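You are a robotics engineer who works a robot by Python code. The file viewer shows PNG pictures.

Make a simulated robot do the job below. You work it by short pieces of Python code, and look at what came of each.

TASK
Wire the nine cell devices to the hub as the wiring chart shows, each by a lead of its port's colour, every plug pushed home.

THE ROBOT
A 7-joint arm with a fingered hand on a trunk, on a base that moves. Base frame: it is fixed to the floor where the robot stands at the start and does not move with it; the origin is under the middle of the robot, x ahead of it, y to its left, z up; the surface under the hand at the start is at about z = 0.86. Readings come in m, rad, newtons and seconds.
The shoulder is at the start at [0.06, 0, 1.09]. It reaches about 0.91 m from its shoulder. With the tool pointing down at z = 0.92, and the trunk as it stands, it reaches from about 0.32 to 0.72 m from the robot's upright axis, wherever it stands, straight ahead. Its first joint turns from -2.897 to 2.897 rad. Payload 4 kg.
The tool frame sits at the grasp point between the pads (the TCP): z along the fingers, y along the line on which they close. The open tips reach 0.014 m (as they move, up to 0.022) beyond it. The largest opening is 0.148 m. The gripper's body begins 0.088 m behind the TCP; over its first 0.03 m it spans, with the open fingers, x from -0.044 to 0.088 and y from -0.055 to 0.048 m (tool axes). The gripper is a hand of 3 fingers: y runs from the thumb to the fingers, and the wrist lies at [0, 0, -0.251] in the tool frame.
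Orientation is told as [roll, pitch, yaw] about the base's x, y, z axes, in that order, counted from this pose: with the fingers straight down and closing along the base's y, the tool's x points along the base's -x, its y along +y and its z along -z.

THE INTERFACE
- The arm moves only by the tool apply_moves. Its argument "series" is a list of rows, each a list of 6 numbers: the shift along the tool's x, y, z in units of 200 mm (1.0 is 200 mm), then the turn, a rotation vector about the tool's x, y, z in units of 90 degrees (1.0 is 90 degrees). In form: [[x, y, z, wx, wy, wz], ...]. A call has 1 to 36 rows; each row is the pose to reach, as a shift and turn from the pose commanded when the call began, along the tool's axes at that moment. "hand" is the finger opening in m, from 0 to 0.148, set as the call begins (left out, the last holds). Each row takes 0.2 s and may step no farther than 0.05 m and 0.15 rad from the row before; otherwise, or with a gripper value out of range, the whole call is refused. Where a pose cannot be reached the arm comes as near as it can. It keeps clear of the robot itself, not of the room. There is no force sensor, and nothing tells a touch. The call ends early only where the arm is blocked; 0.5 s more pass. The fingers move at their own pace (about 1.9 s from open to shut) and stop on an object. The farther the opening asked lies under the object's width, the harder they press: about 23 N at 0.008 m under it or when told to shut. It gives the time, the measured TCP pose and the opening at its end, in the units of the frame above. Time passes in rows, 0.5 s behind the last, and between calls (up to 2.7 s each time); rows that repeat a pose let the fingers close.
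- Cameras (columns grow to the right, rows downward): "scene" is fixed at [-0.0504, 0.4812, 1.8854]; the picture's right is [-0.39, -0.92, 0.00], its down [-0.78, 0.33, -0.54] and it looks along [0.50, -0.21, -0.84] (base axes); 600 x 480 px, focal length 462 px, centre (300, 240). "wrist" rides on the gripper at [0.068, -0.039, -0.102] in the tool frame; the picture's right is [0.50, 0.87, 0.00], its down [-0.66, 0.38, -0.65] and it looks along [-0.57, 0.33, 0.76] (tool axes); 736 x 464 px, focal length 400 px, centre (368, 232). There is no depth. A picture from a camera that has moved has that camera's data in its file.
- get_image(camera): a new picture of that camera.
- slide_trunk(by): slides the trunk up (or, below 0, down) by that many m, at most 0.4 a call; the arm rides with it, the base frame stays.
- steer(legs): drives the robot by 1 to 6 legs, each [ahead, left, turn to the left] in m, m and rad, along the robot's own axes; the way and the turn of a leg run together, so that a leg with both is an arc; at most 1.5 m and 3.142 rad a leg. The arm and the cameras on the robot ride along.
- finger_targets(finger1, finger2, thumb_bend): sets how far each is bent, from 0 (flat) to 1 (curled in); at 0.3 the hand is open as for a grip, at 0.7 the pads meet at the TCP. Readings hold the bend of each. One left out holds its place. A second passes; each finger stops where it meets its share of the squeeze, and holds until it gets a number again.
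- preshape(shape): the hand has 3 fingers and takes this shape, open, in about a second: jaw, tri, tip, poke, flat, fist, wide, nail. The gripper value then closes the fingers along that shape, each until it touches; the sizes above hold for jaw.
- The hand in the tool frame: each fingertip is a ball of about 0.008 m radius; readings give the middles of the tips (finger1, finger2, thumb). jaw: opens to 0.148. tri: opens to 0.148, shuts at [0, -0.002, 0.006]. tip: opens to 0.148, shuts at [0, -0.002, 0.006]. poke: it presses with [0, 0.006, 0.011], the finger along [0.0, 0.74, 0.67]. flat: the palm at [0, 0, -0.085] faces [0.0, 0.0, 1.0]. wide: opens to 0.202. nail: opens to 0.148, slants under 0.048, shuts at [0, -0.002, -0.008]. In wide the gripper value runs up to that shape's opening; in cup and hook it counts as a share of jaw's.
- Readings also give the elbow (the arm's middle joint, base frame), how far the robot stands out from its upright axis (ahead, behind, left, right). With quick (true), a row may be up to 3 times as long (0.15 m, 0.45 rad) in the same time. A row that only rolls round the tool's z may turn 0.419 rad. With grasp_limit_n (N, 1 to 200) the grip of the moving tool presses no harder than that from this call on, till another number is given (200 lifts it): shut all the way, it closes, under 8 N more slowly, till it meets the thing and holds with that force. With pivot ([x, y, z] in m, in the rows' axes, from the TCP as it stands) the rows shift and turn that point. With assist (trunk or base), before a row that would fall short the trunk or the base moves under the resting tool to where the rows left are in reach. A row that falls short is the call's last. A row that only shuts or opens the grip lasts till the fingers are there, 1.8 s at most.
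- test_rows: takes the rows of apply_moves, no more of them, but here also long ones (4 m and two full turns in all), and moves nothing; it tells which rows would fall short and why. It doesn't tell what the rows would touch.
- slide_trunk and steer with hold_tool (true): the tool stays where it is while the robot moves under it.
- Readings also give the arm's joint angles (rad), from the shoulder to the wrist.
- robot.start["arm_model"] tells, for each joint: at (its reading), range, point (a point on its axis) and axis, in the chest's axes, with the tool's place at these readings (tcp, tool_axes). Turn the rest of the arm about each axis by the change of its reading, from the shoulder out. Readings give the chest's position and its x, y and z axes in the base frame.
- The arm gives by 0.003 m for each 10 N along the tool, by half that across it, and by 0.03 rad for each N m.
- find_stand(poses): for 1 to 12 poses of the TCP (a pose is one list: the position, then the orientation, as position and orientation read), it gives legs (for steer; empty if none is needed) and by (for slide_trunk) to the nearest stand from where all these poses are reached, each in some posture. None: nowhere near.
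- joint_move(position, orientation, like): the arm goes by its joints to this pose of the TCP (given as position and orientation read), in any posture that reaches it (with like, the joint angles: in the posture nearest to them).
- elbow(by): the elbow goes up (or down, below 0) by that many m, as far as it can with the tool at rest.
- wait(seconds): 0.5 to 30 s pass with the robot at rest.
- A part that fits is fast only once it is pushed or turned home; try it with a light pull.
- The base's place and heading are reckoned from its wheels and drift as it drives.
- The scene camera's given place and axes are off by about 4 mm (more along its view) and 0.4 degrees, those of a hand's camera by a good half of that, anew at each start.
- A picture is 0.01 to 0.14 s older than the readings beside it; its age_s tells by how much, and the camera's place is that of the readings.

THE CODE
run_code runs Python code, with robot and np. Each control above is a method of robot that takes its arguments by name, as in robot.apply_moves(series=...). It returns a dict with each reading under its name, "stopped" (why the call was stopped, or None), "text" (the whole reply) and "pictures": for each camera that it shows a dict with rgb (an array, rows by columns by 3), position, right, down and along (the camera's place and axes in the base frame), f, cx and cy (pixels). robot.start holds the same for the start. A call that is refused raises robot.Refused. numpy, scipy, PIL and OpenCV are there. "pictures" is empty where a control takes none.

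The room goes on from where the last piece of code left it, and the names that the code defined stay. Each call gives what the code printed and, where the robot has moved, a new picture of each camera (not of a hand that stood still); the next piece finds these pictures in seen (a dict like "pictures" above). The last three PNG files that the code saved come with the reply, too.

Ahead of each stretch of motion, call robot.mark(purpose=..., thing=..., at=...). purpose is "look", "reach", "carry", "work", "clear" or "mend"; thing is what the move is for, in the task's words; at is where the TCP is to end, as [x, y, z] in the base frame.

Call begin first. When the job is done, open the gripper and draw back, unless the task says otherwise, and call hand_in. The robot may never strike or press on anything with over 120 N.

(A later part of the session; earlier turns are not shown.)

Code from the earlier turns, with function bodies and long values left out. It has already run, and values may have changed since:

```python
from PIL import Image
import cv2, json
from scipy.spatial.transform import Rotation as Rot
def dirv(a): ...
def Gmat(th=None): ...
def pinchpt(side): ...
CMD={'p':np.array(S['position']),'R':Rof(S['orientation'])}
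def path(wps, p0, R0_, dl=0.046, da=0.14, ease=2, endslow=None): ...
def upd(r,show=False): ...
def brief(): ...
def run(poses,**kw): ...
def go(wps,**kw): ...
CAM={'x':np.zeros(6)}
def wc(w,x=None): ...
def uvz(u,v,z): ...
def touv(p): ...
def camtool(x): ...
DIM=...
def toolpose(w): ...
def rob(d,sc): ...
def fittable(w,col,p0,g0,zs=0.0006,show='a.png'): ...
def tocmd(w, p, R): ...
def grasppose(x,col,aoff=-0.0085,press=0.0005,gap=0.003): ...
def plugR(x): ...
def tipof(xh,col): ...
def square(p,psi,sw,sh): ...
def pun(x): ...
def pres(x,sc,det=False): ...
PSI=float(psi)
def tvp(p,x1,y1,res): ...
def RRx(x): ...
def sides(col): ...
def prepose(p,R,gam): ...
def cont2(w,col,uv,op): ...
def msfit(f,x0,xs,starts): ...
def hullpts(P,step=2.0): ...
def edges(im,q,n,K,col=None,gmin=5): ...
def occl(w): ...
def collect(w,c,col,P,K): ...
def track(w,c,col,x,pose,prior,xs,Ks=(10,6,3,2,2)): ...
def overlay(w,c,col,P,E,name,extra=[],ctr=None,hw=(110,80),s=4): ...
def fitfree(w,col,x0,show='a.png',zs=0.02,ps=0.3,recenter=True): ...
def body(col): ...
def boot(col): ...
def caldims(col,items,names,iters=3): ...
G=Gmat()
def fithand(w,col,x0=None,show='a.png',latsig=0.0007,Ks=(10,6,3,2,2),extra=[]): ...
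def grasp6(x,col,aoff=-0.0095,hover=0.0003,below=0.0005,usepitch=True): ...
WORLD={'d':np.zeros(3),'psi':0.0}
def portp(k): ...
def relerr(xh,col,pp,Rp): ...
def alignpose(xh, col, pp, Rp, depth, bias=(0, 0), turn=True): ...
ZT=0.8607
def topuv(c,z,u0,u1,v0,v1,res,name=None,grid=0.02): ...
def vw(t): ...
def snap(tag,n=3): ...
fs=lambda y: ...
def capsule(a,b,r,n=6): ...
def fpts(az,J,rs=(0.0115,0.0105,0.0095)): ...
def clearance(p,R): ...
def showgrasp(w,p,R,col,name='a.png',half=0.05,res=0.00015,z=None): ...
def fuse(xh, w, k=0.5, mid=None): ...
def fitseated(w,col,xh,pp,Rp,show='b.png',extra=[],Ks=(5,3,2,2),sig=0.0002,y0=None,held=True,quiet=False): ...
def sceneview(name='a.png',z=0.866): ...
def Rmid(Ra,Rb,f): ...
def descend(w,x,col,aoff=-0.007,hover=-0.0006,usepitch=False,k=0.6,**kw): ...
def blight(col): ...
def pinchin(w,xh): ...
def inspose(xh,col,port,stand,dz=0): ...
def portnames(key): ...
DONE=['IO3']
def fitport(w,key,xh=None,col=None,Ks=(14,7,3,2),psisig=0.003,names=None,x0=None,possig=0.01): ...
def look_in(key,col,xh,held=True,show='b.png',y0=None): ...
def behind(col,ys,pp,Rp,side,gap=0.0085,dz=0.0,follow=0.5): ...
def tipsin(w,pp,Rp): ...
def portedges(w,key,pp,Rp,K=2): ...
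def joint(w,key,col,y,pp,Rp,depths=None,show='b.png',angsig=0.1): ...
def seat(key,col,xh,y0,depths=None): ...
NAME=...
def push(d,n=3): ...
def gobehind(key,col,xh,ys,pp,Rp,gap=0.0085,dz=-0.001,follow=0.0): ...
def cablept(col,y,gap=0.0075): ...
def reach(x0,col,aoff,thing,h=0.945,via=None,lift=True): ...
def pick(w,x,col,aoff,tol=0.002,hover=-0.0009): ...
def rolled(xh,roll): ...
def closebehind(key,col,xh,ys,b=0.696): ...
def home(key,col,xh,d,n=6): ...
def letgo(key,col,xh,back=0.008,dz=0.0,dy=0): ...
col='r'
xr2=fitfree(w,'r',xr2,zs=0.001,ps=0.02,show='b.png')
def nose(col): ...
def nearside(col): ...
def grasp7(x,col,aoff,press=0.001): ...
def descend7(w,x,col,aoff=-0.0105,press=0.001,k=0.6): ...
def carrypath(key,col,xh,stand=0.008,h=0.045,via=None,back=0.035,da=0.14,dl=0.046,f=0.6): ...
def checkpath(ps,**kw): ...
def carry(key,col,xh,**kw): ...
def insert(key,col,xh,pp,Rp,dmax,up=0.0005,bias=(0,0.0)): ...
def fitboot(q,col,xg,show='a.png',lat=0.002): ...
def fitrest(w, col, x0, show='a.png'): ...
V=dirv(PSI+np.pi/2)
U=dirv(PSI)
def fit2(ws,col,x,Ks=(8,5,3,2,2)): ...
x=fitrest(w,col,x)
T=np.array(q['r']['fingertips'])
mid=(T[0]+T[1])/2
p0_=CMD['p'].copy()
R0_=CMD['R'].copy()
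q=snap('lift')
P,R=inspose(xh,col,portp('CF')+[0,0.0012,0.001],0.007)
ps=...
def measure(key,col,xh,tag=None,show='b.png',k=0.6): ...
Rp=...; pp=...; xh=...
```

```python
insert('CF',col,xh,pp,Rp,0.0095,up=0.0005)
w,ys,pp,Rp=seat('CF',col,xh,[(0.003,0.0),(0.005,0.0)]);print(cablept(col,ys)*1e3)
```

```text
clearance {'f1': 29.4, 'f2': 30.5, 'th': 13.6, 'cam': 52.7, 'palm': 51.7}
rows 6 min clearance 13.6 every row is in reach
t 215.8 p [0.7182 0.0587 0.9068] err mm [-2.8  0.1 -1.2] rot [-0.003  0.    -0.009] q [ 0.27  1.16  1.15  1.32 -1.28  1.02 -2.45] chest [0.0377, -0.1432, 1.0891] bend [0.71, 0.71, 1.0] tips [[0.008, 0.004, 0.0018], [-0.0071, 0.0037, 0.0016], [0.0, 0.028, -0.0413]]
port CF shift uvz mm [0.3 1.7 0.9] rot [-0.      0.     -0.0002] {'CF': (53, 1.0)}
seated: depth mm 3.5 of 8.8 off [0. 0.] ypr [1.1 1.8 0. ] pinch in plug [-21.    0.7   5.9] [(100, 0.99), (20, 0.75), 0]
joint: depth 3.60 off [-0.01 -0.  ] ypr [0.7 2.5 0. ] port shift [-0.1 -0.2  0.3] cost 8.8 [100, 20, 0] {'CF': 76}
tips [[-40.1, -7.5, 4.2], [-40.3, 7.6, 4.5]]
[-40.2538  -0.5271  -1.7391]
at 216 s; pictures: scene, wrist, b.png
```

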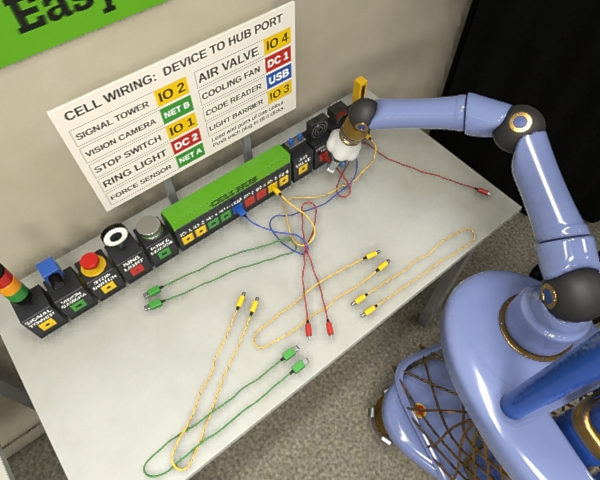

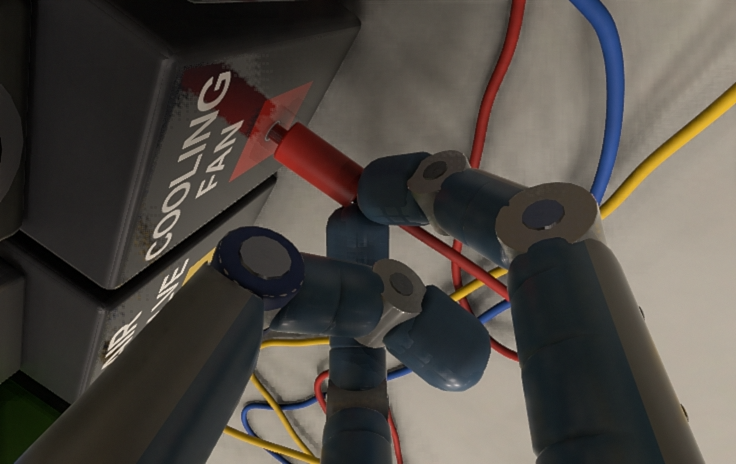

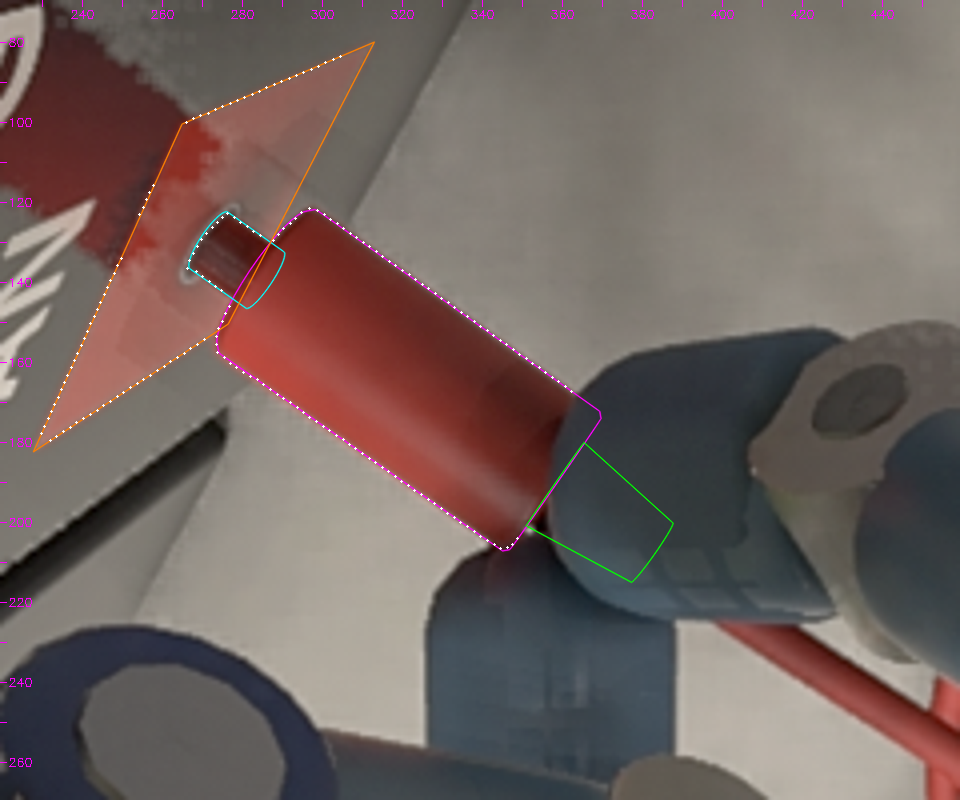

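```python
w,ys,pp,Rp=home('CF',col,xh,[0.0085,0,0.0025],4)
```

```text
t 216.7 p [0.7248 0.0608 0.9093] err mm [-4.4 -0.1 -1.2] rot [-0.001  0.007 -0.008] q [ 0.25  1.18  1.15  1.27 -1.27  1.03 -2.48] chest [0.0376, -0.1432, 1.0891] bend [0.71, 0.71, 1.0] tips [[0.0068, 0.0055, 0.0021], [-0.0069, 0.0054, 0.002], [-0.0004, 0.0271, -0.0406]]
port CF shift uvz mm [-0.1  1.2  0.5] rot [-0.     -0.     -0.0001] {'CF': (76, 0.96)}
seated: depth mm 9.4 of 8.8 off [0. 0.] ypr [ 1.1 -1.1  0. ] pinch in plug [-21.4   1.5   5.4] [(86, 0.99), 0, 0]
joint: depth 9.39 off [0.01 0.01] ypr [ 1.1 -1.   0. ] port shift [-0.   0.   0.1] cost 6.0 [85, 0, 0] {'CF': 108}
tips [[-34.3, -6.0, 5.9], [-34.6, 7.7, 6.1]]
cable [-34.5  -0.7   0.6]
at 217 s; pictures: scene, wrist, b.png
```

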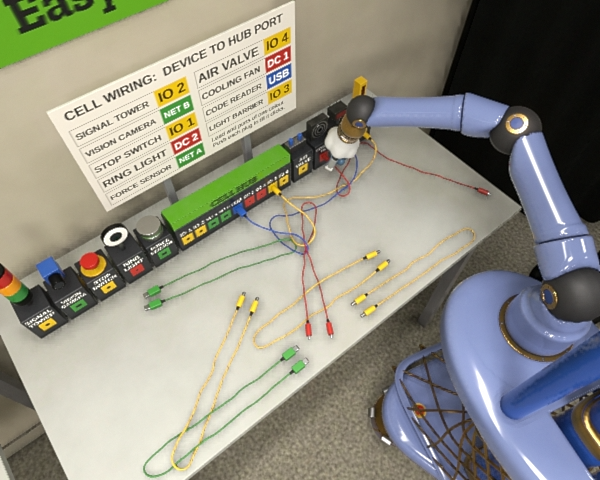

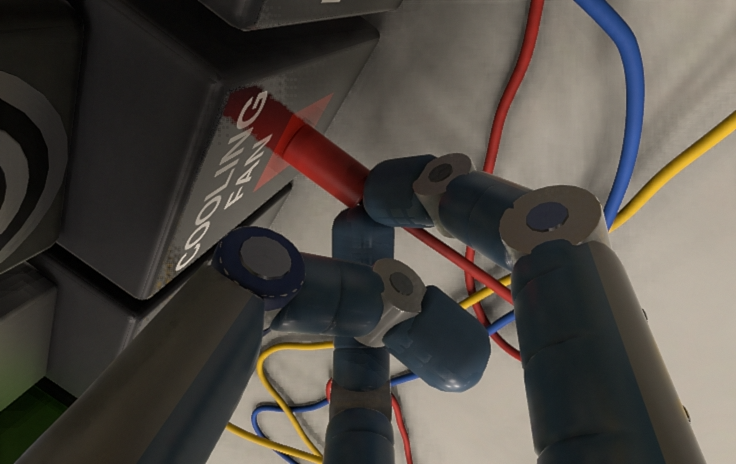

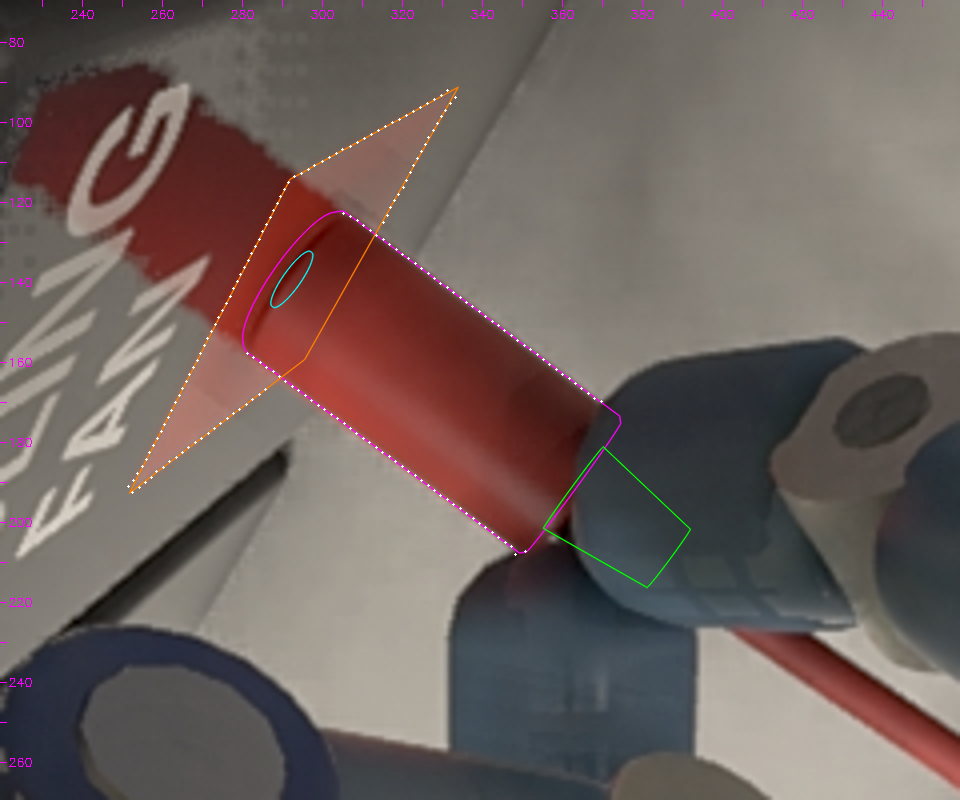

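```python
BOPEN=0.65
def letgo(key,col,xh,back=0.008,dz=0.0,dy=0):
    robot.mark(purpose='clear',thing='plug in '+NAME[key],at=list(map(float,CMD['p']+CMD['R']@Rp@[-back,dy,dz])))
    push([-back,dy,dz],2)
    upd(robot.finger_targets(finger1=BOPEN,finger2=BOPEN));brief()
    return seat(key,col,xh,[(DIM[col]['nl']-0.0003,0.0)])
w,ys,pp,Rp=letgo('CF',col,xh,0.009,-0.0015)
sc=sceneview('c.png')
```

```text
t 217.5 p [0.7208 0.0594 0.9069] err mm [ 0.3  1.  -2.1] rot [-0.002 -0.    -0.008] q [ 0.26  1.16  1.15  1.31 -1.27  1.01 -2.46] chest [0.0388, -0.1432, 1.0897] bend [0.72, 0.72, 1.0] tips [[0.0085, 0.0018, 0.0009], [-0.0075, 0.0008, 0.001], [-0.0004, 0.0271, -0.0406]]
t 218.7 p [0.721  0.0594 0.9068] err mm [ 0.5  1.  -2.2] rot [ 0.    -0.003 -0.007] q [ 0.26  1.16  1.15  1.31 -1.28  1.01 -2.46] chest [0.0386, -0.1432, 1.0897] bend [0.65, 0.65, 1.0] tips [[0.0143, 0.008, 0.0048], [-0.0152, 0.0091, 0.0052], [-0.0006, 0.0288, -0.0388]]
port CF shift uvz mm [0.4 2.2 1.7] rot [-0.  0.  0.] {'CF': (78, 0.97)}
seated: depth mm 8.6 of 8.8 off [0. 0.] ypr [ 2.1 -3.6  0. ] pinch in plug [-26.4   2.   -1.5] [(93, 0.99), 0, (28, 0.75)]
joint: depth 8.80 off [0.02 0.03] ypr [ 1.5 -2.3  0. ] port shift [-0.2 -0.2  0.5] cost 5.6 [93, 0, 27] {'CF': 63}
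tips [[-39.4, -13.9, 0.9], [-41.1, 15.5, 0.3]]
at 219 s; pictures: scene, wrist, b.png, c.png
```

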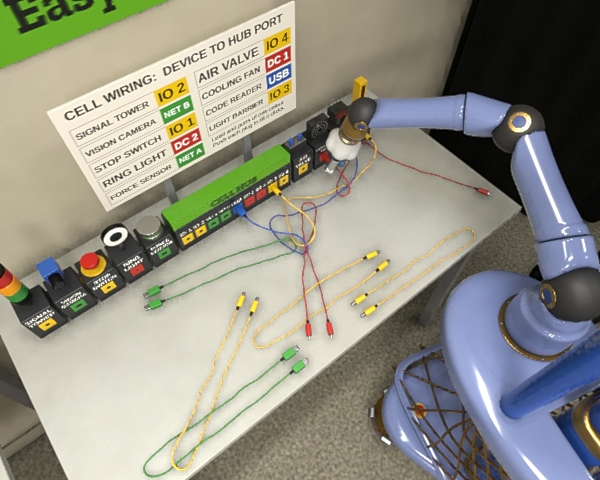

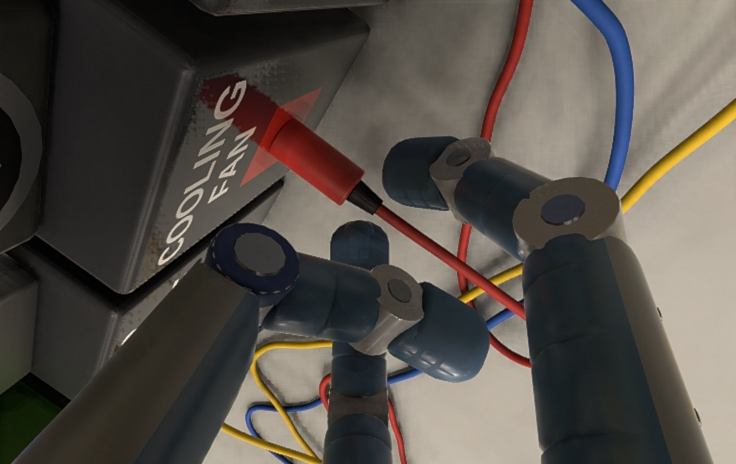

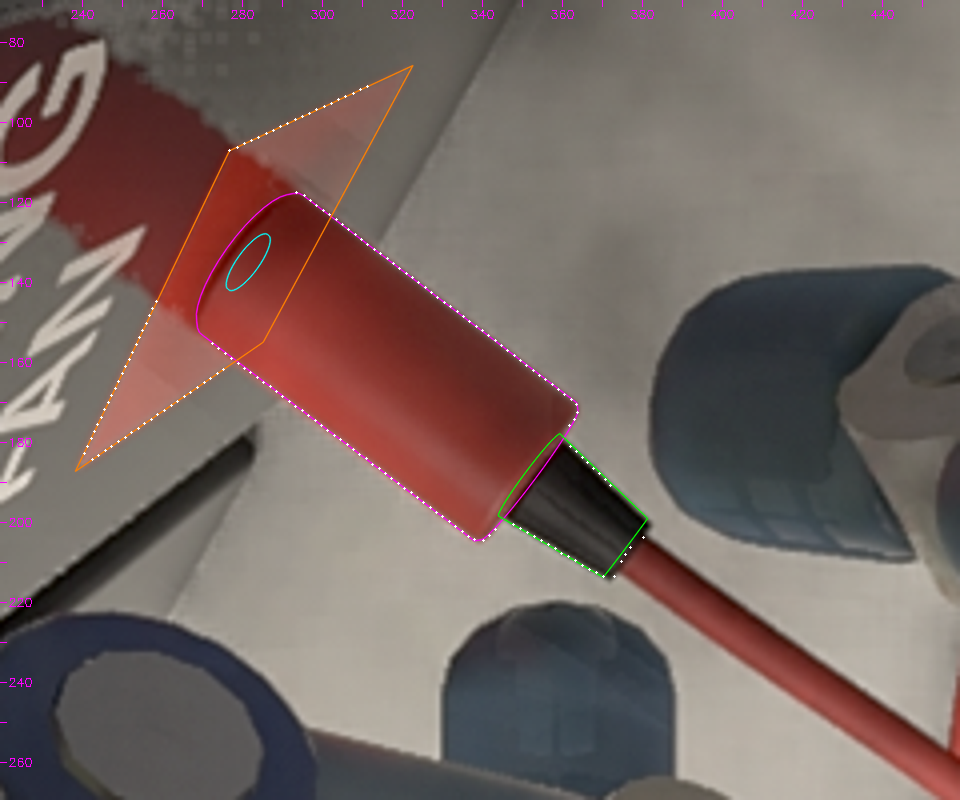

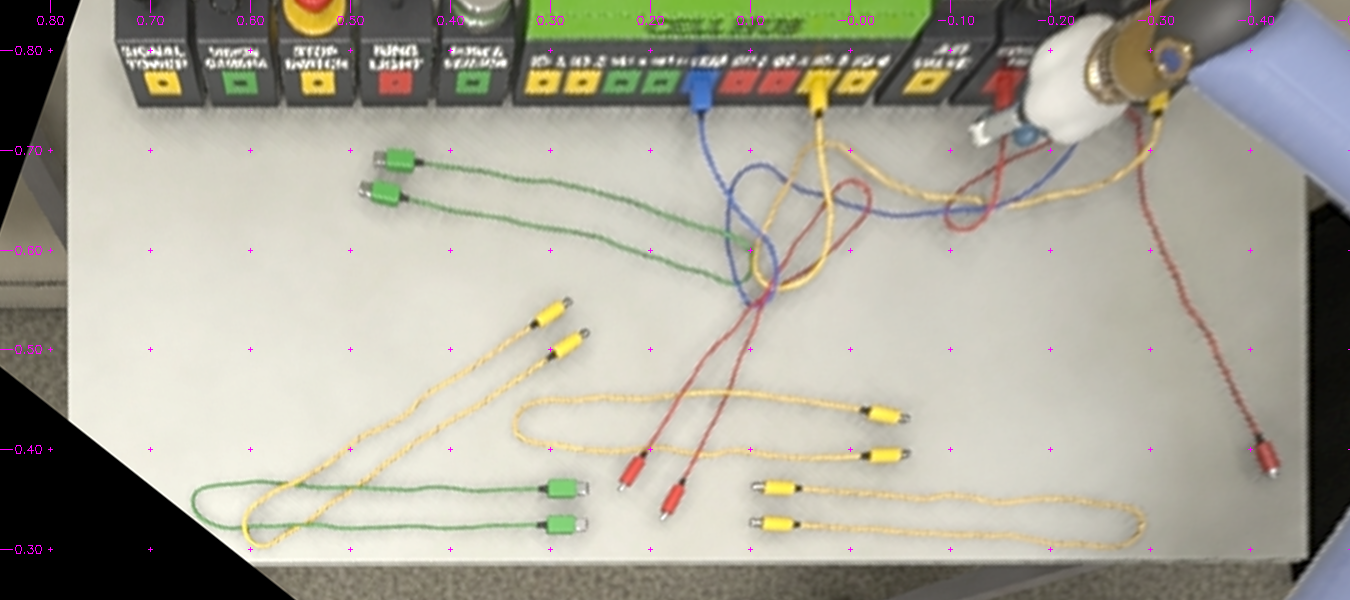

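```python
DONE.append('CF');WORLD['d']=np.array([0.0,0.0012,0.0009])
TILT=np.radians(-9)
def sideof(b): return 0.866*(0.082-0.185*(b-0.3))
def grasp8(x,col,hc=0.0075,gap=0.0073,pitch=None,dlt=0.0013):
    Rpl=RRx(x);R=RRx(np.r_[0,0,0,x[3],(x[4] if pitch is None else pitch)+TILT,0])@Gmat().T
    bt=x[:3]-Rpl[:,0]*(DIM[col]['L']/2+gap)
    p=bt+Rpl[:,2]*dlt-R@pinchpt(0.0103)
    zt=ZT+hc+WORLD.get('dz',0)-(R@pinchpt(sideof(BOPEN)))[2]
    if bt[2]-ZT<0.0085 or p[2]<zt: p[2]=zt
    return p,R
def showboot(w,p,R,name='b.png',half=0.05,res=0.00015):
    c=wc(w);m=touv(p);im=topuv(c,ZT+0.003,m[0]-half,m[0]+half,m[1]-half,m[1]+half,res)
    for s_ in(-1,1):
        for sd,cl in((sideof(BOPEN),(255,0,255)),(0.0103,(0,255,255))):
            t=touv(p+R@(pinchpt(sd)+[s_*sd,0,0]));cv2.circle(im,tvp(t,m[0]+half,m[1]+half,res),int(0.007/res),cl,1)
    Image.fromarray(im).save(name)
def reach(x0,col,thing,h=0.945,via=None,lift=True,da=0.14,dry=False):
    p,R=grasp8(x0,col);pre=(p-0.016*dirv(x0[3])+[0,0,0.028],R)
    U=dirv(PSI+WORLD['psi']);p0,R0=CMD['p'],CMD['R']
    w1=(p0-0.012*U+[0,0,0.024],R0)
    m=(w1[0]+pre[0])/2;m[2]=h
    mids=via or [(m,0.5)]
    ps=path(([w1] if lift else [])+[(m,f if np.ndim(f) else Rmid(R0,R,f)) for m,f in mids]+[pre],p0,R0,da=da)
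    if checkpath(ps) and not dry:
        robot.mark(purpose='reach',thing=thing,at=list(map(float,p)))
        run(ps);w=snap('pre');x=fitfree(w,col,x0,zs=0.001,ps=0.02)
        p,R=grasp8(x,col);showboot(w,p,R)
        return w,x
    return None,ps
col='r';x0=xr2.copy();x0[4:]=0
w,x=reach(x0,col,'second plug of the right red lead')
```

```text
rows 23 min clearance 21.5 every row is in reach
t 223.7 p [ 0.5095 -0.2748  0.9045] err mm [-1.5  2.8 -0.4] rot [ 0.001 -0.003 -0.008] q [ 0.66  0.77  0.71  1.7  -0.74  1.26 -0.29] chest [0.0382, -0.1431, 1.0908] bend [0.65, 0.65, 0.99] tips [[0.0143, 0.008, 0.0048], [-0.0148, 0.0087, 0.0062], [0.0, 0.0283, -0.0376]]
plug r [ 0.4854 -0.2986  0.8679] above rest mm 0.4 yaw -2.481 pitch,roll deg [0. 0.] [(98, 0.99), (21, 0.81), (30, 0.8)]
at 224 s; pictures: scene, wrist, a.png, b.png
```

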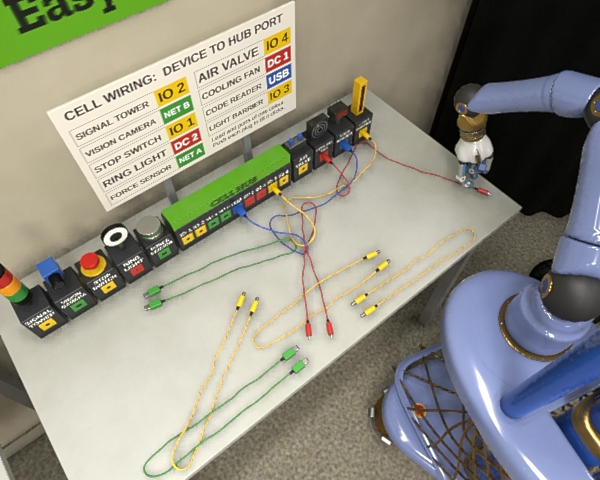

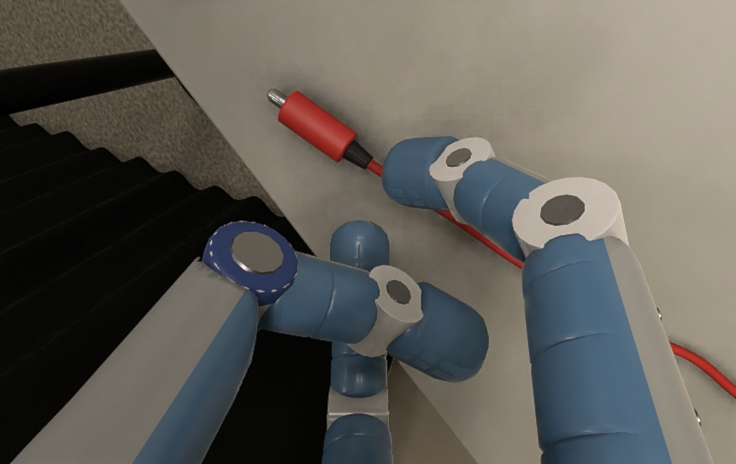

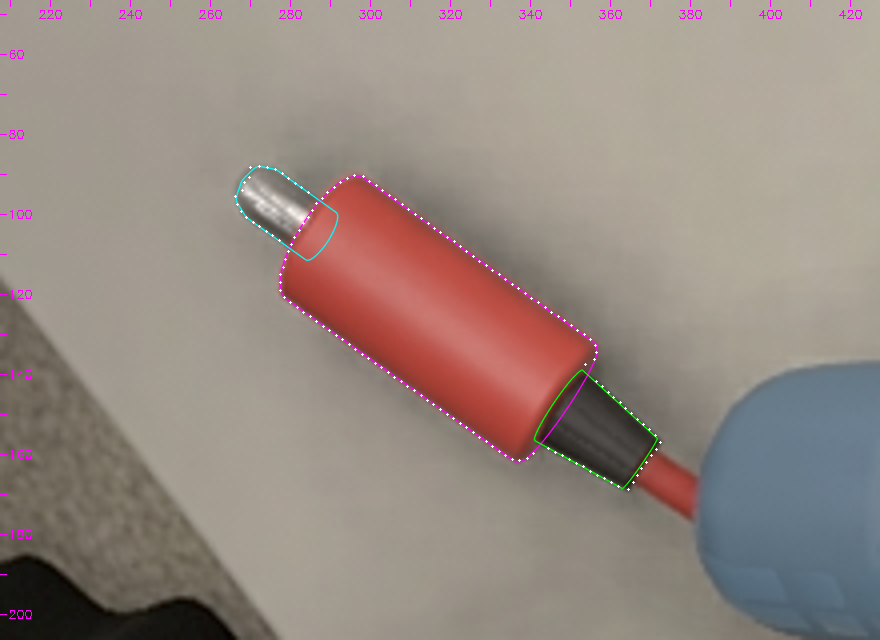

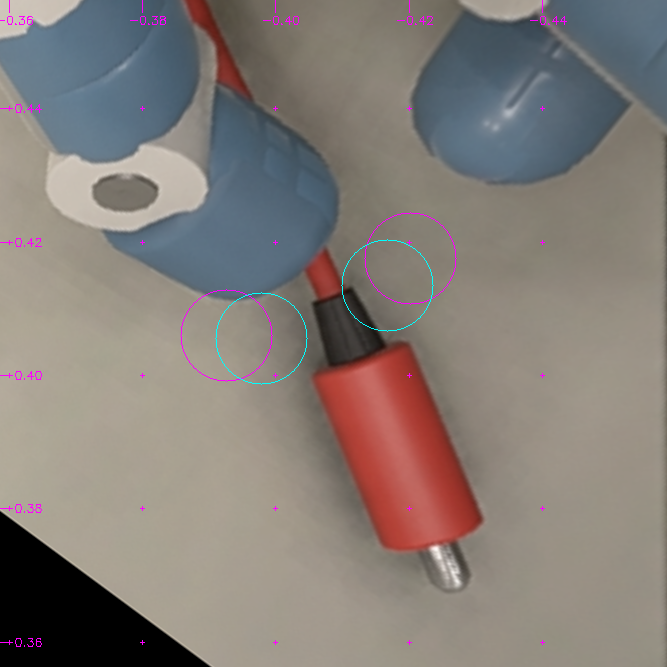

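```python
def down8(w,x,col,k=0.7,**kw):
    p,R=grasp8(x,col,**kw);tp,tR=toolpose(w);p=p+(w['cp']-tp)*k
    go([(p-0.002*dirv(x[3])+[0,0,0.013],R),(p,R)],dl=0.02,ease=1,endslow=3)
    q=snap('at');tp,tR=toolpose(q);e=Rot.from_matrix(Gmat().T@tR.T@RRx(x)).as_euler('ZYX')
    xh=fitboot(q,col,np.r_[tR.T@(x[:3]-tp),e[0],-e[1],e[2]],lat=0.01)
    print('first contact at',(plugR(xh).T@(pinchpt(0.0103)-xh[:3])*1e3).round(1))
    return q,xh
q,xh=down8(w,x,col)
```

```text
t 224.7 p [ 0.5008 -0.2865  0.8773] err mm [0.1 2.  0.4] rot [ 0.002 -0.001 -0.006] q [ 0.68  0.8   0.68  1.74 -0.78  1.19 -0.28] chest [0.0382, -0.1431, 1.0908] bend [0.65, 0.65, 1.0] tips [[0.0143, 0.008, 0.0048], [-0.0149, 0.0089, 0.0044], [0.0, 0.0283, -0.0376]]
hand: centre(G) mm [19.2  0.2 -7. ] ypr [-0.4 10.1 -0. ] pinch in plug mm [-24.   -0.1   3. ] half gap 14.6 tip(G) [41.4  0.  -3. ] [(115, 1.0), (27, 0.93), (22, 0.73)]
first contact at [-21.2  -0.3   2.6]
at 225 s; pictures: scene, wrist, a.png
```

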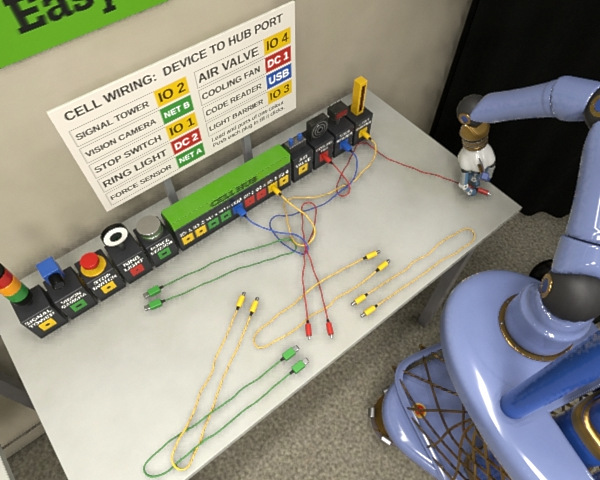

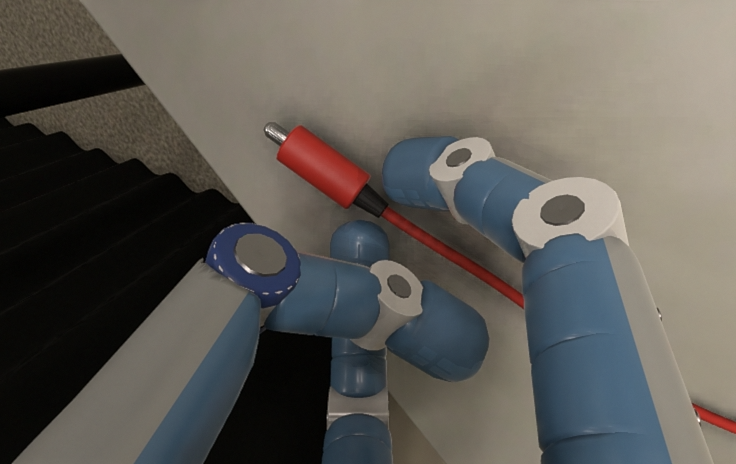

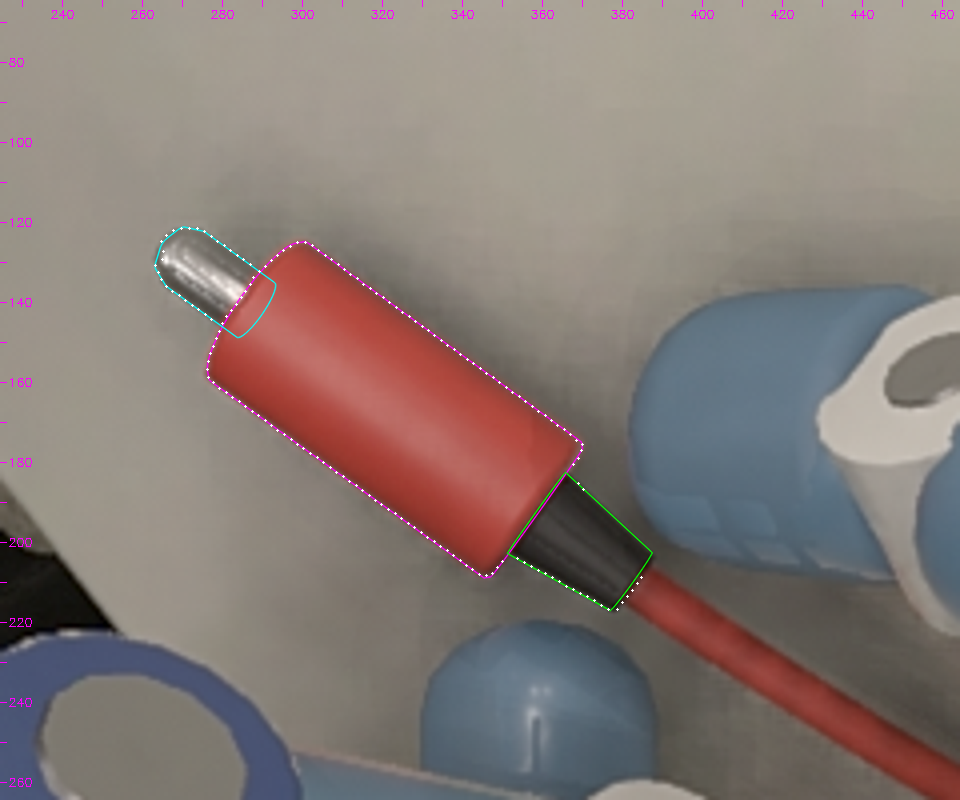

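```python
run([(CMD['p']+[0,0,-0.0018],CMD['R'])])
def firm8(col,xh):
    upd(robot.finger_targets(finger1=0.85,finger2=0.85));brief();q=snap('firm')
    T=np.array(q['r']['fingertips']);mid=(T[0]+T[1])/2
    x=xh.copy();x[:3]=mid+plugR(xh)@np.array([DIM[col]['L']/2+0.0075,0,-0.006])
    return q,fitboot(q,col,x)
q,xh=firm8(col,xh)
```

```text
t 225.4 p [ 0.5003 -0.2873  0.8783] err mm [-0.4  1.2  3.2] rot [ 0.002 -0.004 -0.006] q [ 0.68  0.8   0.68  1.74 -0.78  1.19 -0.28] chest [0.0379, -0.1429, 1.0909] bend [0.65, 0.66, 1.0] tips [[0.0145, 0.0077, 0.0061], [-0.0143, 0.007, 0.0051], [0.0, 0.0283, -0.0376]]
t 226.7 p [ 0.5007 -0.2861  0.8757] err mm [0.  2.4 0.6] rot [ 0.002 -0.001 -0.006] q [ 0.68  0.8   0.68  1.74 -0.78  1.18 -0.28] chest [0.0382, -0.1431, 1.0908] bend [0.7, 0.7, 1.0] tips [[0.009, 0.0033, 0.0033], [-0.0093, 0.0031, 0.0031], [-0.0003, 0.0266, -0.0411]]
hand: centre(G) mm [20.9 -0.8 -3.4] ypr [-1.2  9.3  0. ] pinch in plug mm [-22.    0.5   2.6] half gap 9.1 tip(G) [43.2 -1.3  0.2] [(110, 1.0), (27, 0.93), (4, 0.5)]
at 227 s; pictures: scene, wrist, a.png
```

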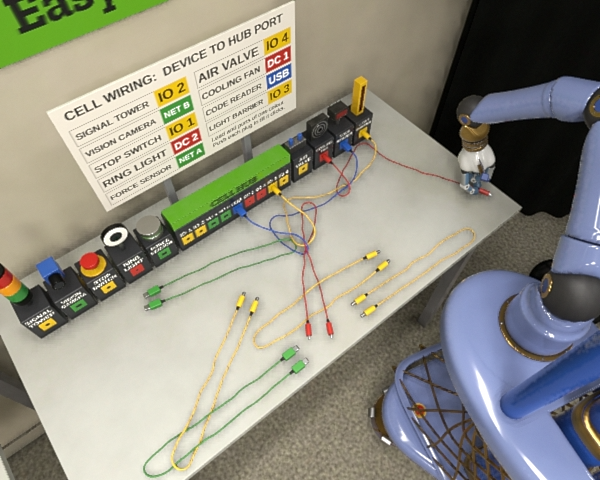

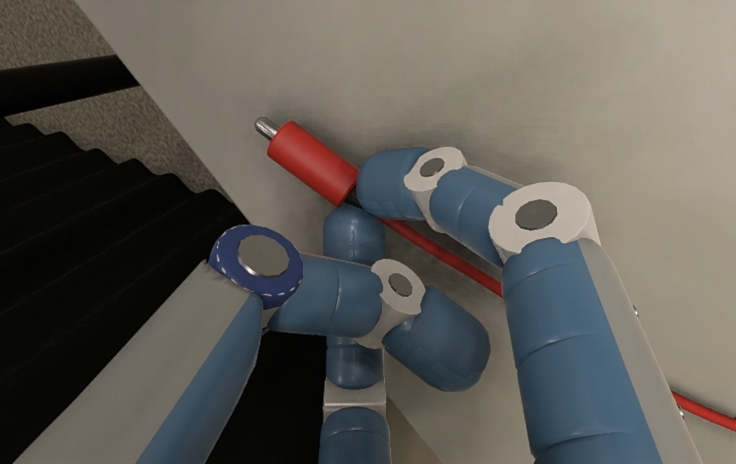

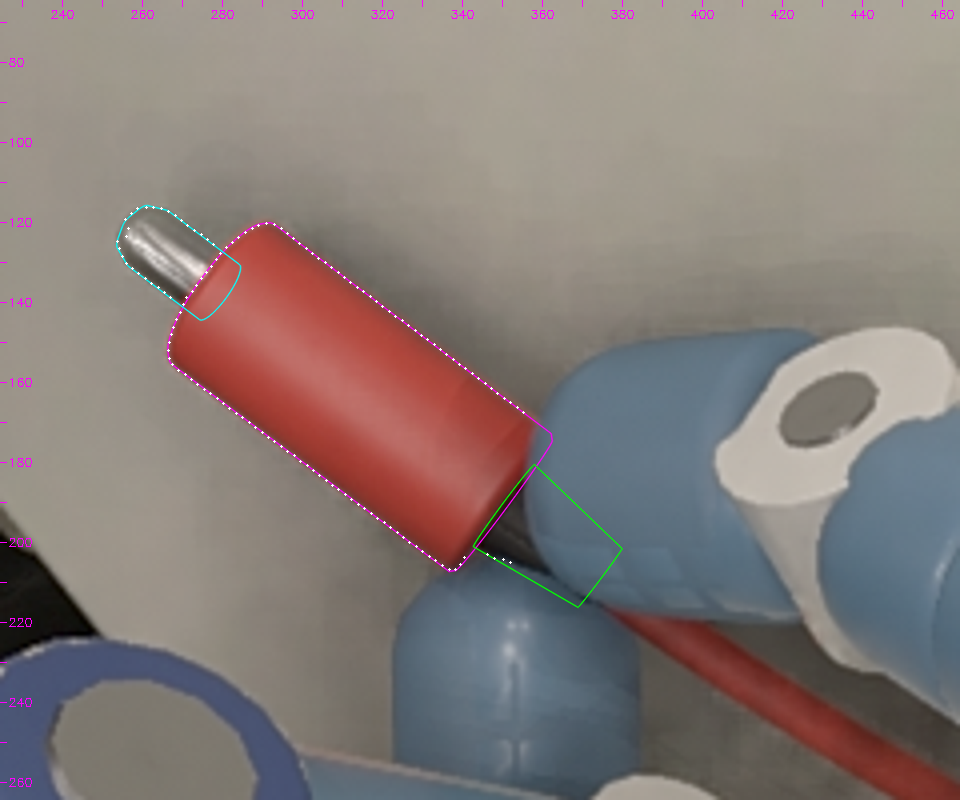

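```python
q,xh=firm8(col,xh)
```

```text
t 227.6 p [ 0.5007 -0.2861  0.8757] err mm [0.  2.4 0.6] rot [ 0.002 -0.001 -0.006] q [ 0.68  0.8   0.68  1.74 -0.78  1.18 -0.28] chest [0.0382, -0.1431, 1.0908] bend [0.71, 0.72, 1.0] tips [[0.0081, 0.0001, 0.0012], [-0.0085, -0.0008, 0.0026], [-0.0003, 0.0266, -0.0411]]
hand: centre(G) mm [23.4 -1.  -0.3] ypr [-1.7 10.8 -0. ] pinch in plug mm [-22.    0.5   3. ] half gap 8.3 tip(G) [45.5 -1.6  3.9] [(114, 1.0), (28, 0.96), (3, 0.67)]
at 228 s; pictures: scene, wrist, a.png
```

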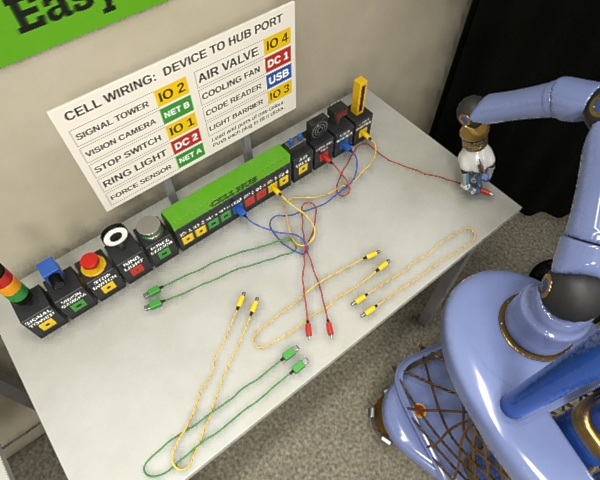

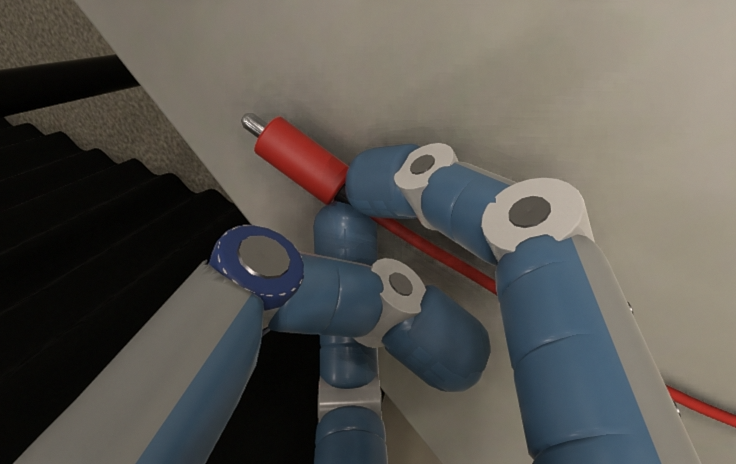

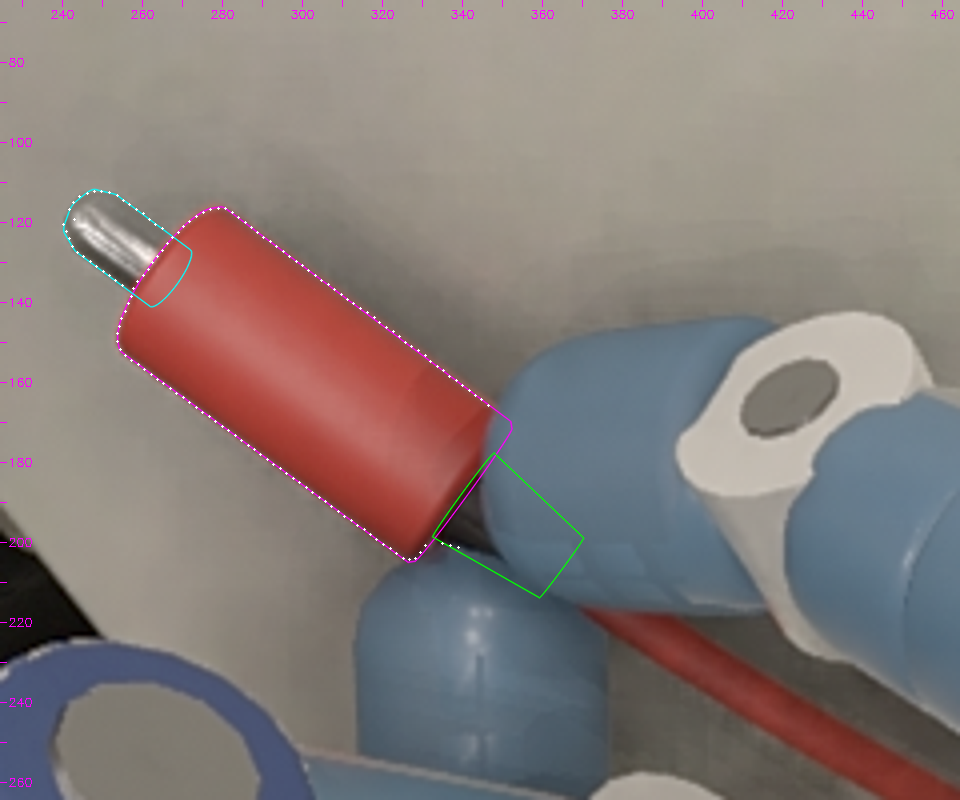

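```python
via=[(uvz(0.50,-0.26,0.945),0.42),(uvz(0.585,-0.02,0.95),0.8)]
ps,P=carrypath('DC1',col,xh,via=via,stand=0.008)
print(np.array([touv(p) for p,_ in ps]).round(3)[::2])
w,xh,pp,Rp=carry('DC1',col,xh,via=via,stand=0.008)
```

```text
[[ 0.407 -0.41   0.889]
 [ 0.413 -0.403  0.913]
 [ 0.434 -0.373  0.929]
 [ 0.464 -0.327  0.939]
 [ 0.492 -0.277  0.944]
 [ 0.513 -0.228  0.946]
 [ 0.532 -0.171  0.948]
 [ 0.553 -0.108  0.949]
 [ 0.577 -0.041  0.95 ]
 [ 0.607  0.036  0.945]
 [ 0.643  0.112  0.926]
 [ 0.681  0.125  0.908]]
rows 24 min clearance 33.1 every row is in reach
t 232.9 p [0.636  0.3025 0.9047] err mm [1.9 1.4 0.3] rot [ 0.002  0.004 -0.004] q [-0.34  1.26  1.1   0.92 -1.3   1.19 -2.22] chest [0.0391, -0.1417, 1.0908] bend [0.72, 0.72, 1.0] tips [[0.006, 0.0, 0.0007], [-0.0055, -0.0004, 0.002], [-0.0003, 0.0266, -0.0411]]
hand: centre(G) mm [25.3  1.  -0.4] ypr [ 3.  19.6 -0. ] pinch in plug mm [-23.3   0.    7.6] half gap 5.8 tip(G) [46.5  2.1  7.2] [(118, 1.0), (30, 1.0), 0]
port DC1 shift uvz mm [ 1.   0.4 -0.8] rot [-0.0004  0.0001  0.0014] {'DC2': (41, 0.98), 'DC1': (91, 1.0), 'NB': (50, 1.0), 'NA': (9, 1.0)}
tip from socket (in, left, up) mm [-5.57  3.4   3.4 ] ypr [4.1 8.8 1. ]
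at 233 s; pictures: scene, wrist, b.png
```

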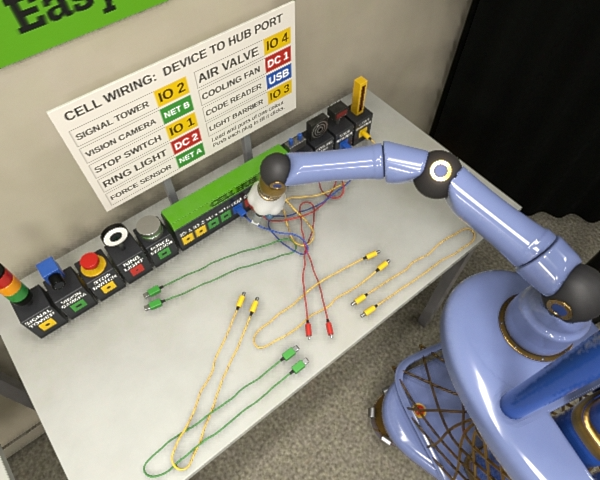

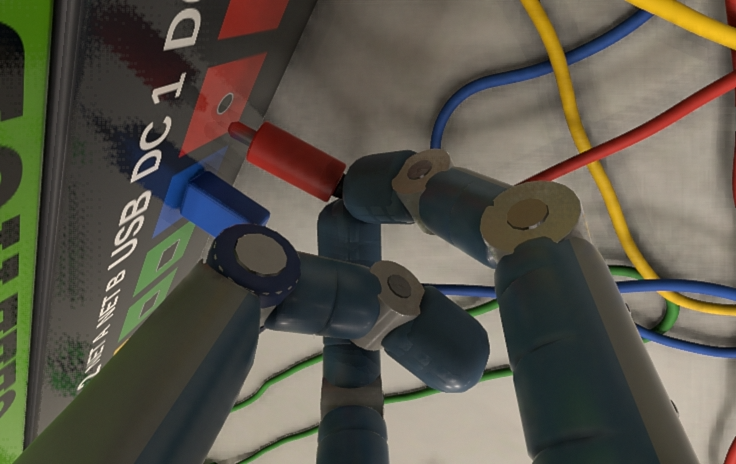

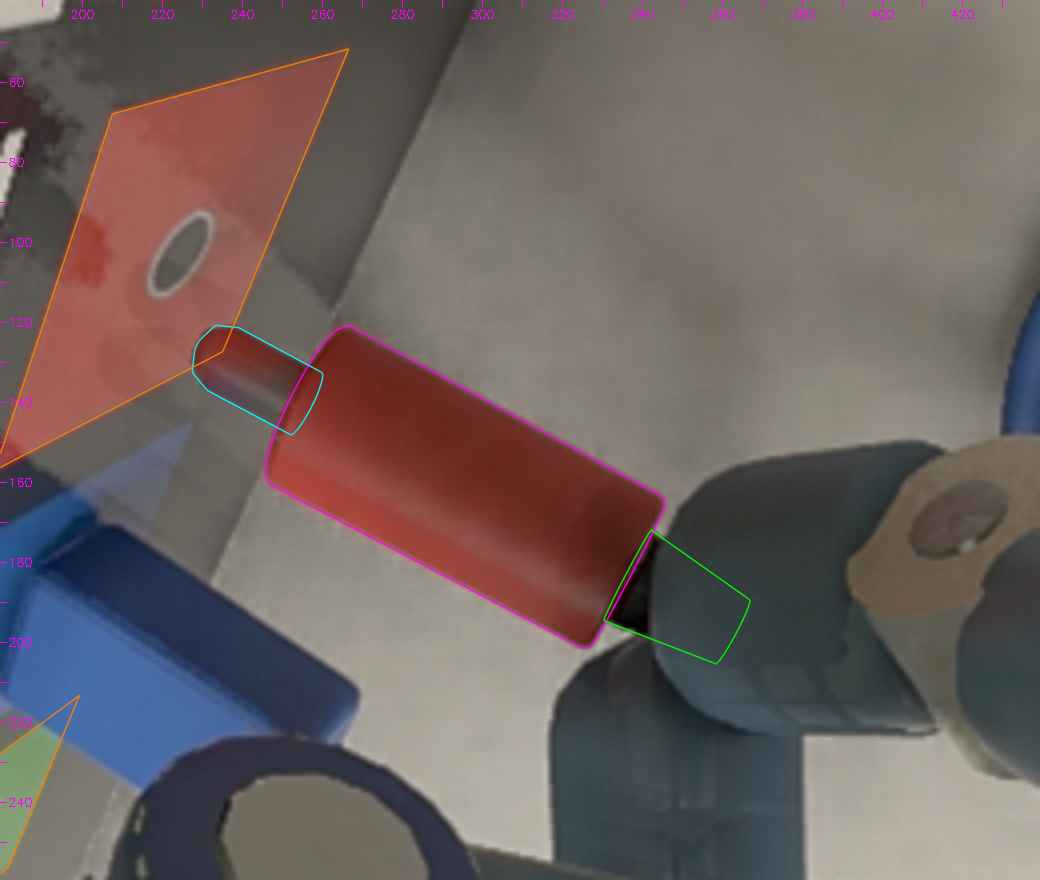

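```python
for f in(1.0,0.6,0.3):
    xq=xh.copy();xq[4]=xh[4]-np.radians(8.8)*(1-f)
    Rr=Rp@plugR(xq).T;t=pp+Rp@np.array([0.0088+0.003,0,0])-Rr@tipof(xh,col)
    print(f,clearance(CMD['p']+CMD['R']@t,CMD['R']@Rr))
sc=sceneview('c.png')
```

```text
1.0 {'f1': 34.6, 'f2': 33.2, 'th': 8.1, 'cam': 17.2, 'palm': 13.1}
0.6 {'f1': 34.6, 'f2': 33.2, 'th': 11.6, 'cam': 18.7, 'palm': 14.9}
0.3 {'f1': 34.5, 'f2': 33.1, 'th': 13.9, 'cam': 21.0, 'palm': 17.5}
at 233 s; pictures: c.png
```

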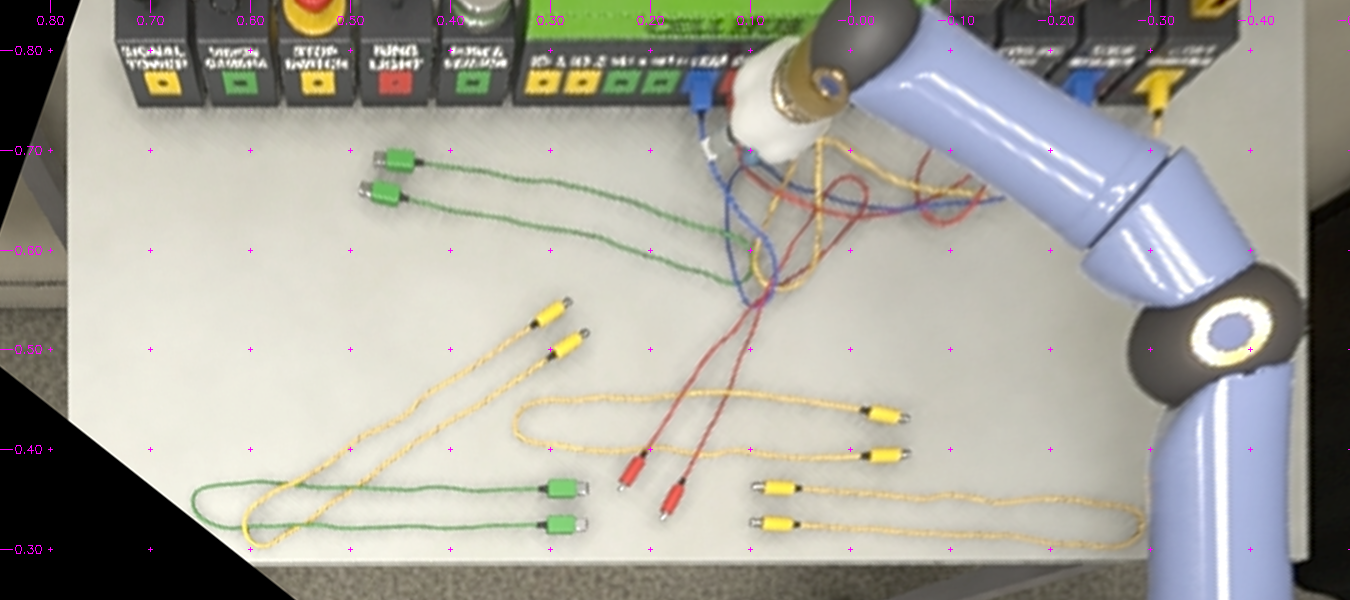

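```python
def insert(key,col,xh,pp,Rp,dmax,up=0.0005,bias=(0,0.0)):
    d0=(Rp.T@(tipof(xh,col)-pp))[0]
    ds=[min(-0.004,d0/2-0.0015),-0.0015,0.001,0.0035]+([0.0035+(dmax-0.0035)/2] if dmax>0.0065 else [])+[dmax]
    ps=[alignpose(xh,col,pp,Rp,d,bias=(bias[0],bias[1]+up*max(0,d-0.002)/(dmax-0.002))) for d in ds]
    a=Rot.from_matrix(CMD['R'].T@ps[0][1]).magnitude()
    if a>0.1:
        n=int(np.ceil(a/0.1));tp=tipof(xh,col);t0=CMD['p']+CMD['R']@tp;t1=ps[0][0]+ps[0][1]@tp
        ps=[(t0+(t1-t0)*f-Rmid(CMD['R'],ps[0][1],f)@tp,Rmid(CMD['R'],ps[0][1],f)) for f in np.arange(1,n)/n]+ps
    print('clearance',clearance(*ps[-1]))
    if not checkpath(ps): raise RuntimeError('path')
    robot.mark(purpose='work',thing='plug into '+NAME[key],at=list(map(float,ps[-1][0])))
    run(ps)
insert('DC1',col,xh,pp,Rp,0.0105,up=0.0005)
w,ys,pp,Rp=seat('DC1',col,xh,[(0.003,0.0),(0.005,0.0)]);print(cablept(col,ys)*1e3)
```

```text
clearance {'f1': 35.9, 'f2': 34.5, 'th': 9.4, 'cam': 18.0, 'palm': 13.9}
rows 7 min clearance 9.4 would fall short: row 4, 5, 6, 7 (row 4: the arm is stretched; short by 0.005 m and 0.0 rad; no clear posture reaches the last pose from here; it does with the base 0.1 m ahead and 0.0 to the left; it does with the tool turned by [0.209, -0.14, 0.035] rad about the base axes; with assist the robot looks for a place from which the rows are in reach)
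Traceback (most recent call last):
  File "code181", line 13, in <module>
    insert('DC1',col,xh,pp,Rp,0.0105,up=0.0005)
    ~~~~~~^^^^^^^^^^^^^^^^^^^^^^^^^^^^^^^^^^^^^
  File "code181", line 10, in insert
    if not checkpath(ps): raise RuntimeError('path')
                          ^^^^^^^^^^^^^^^^^^^^^^^^^^
RuntimeError: path
at 233 s; pictures: scene, wrist
```

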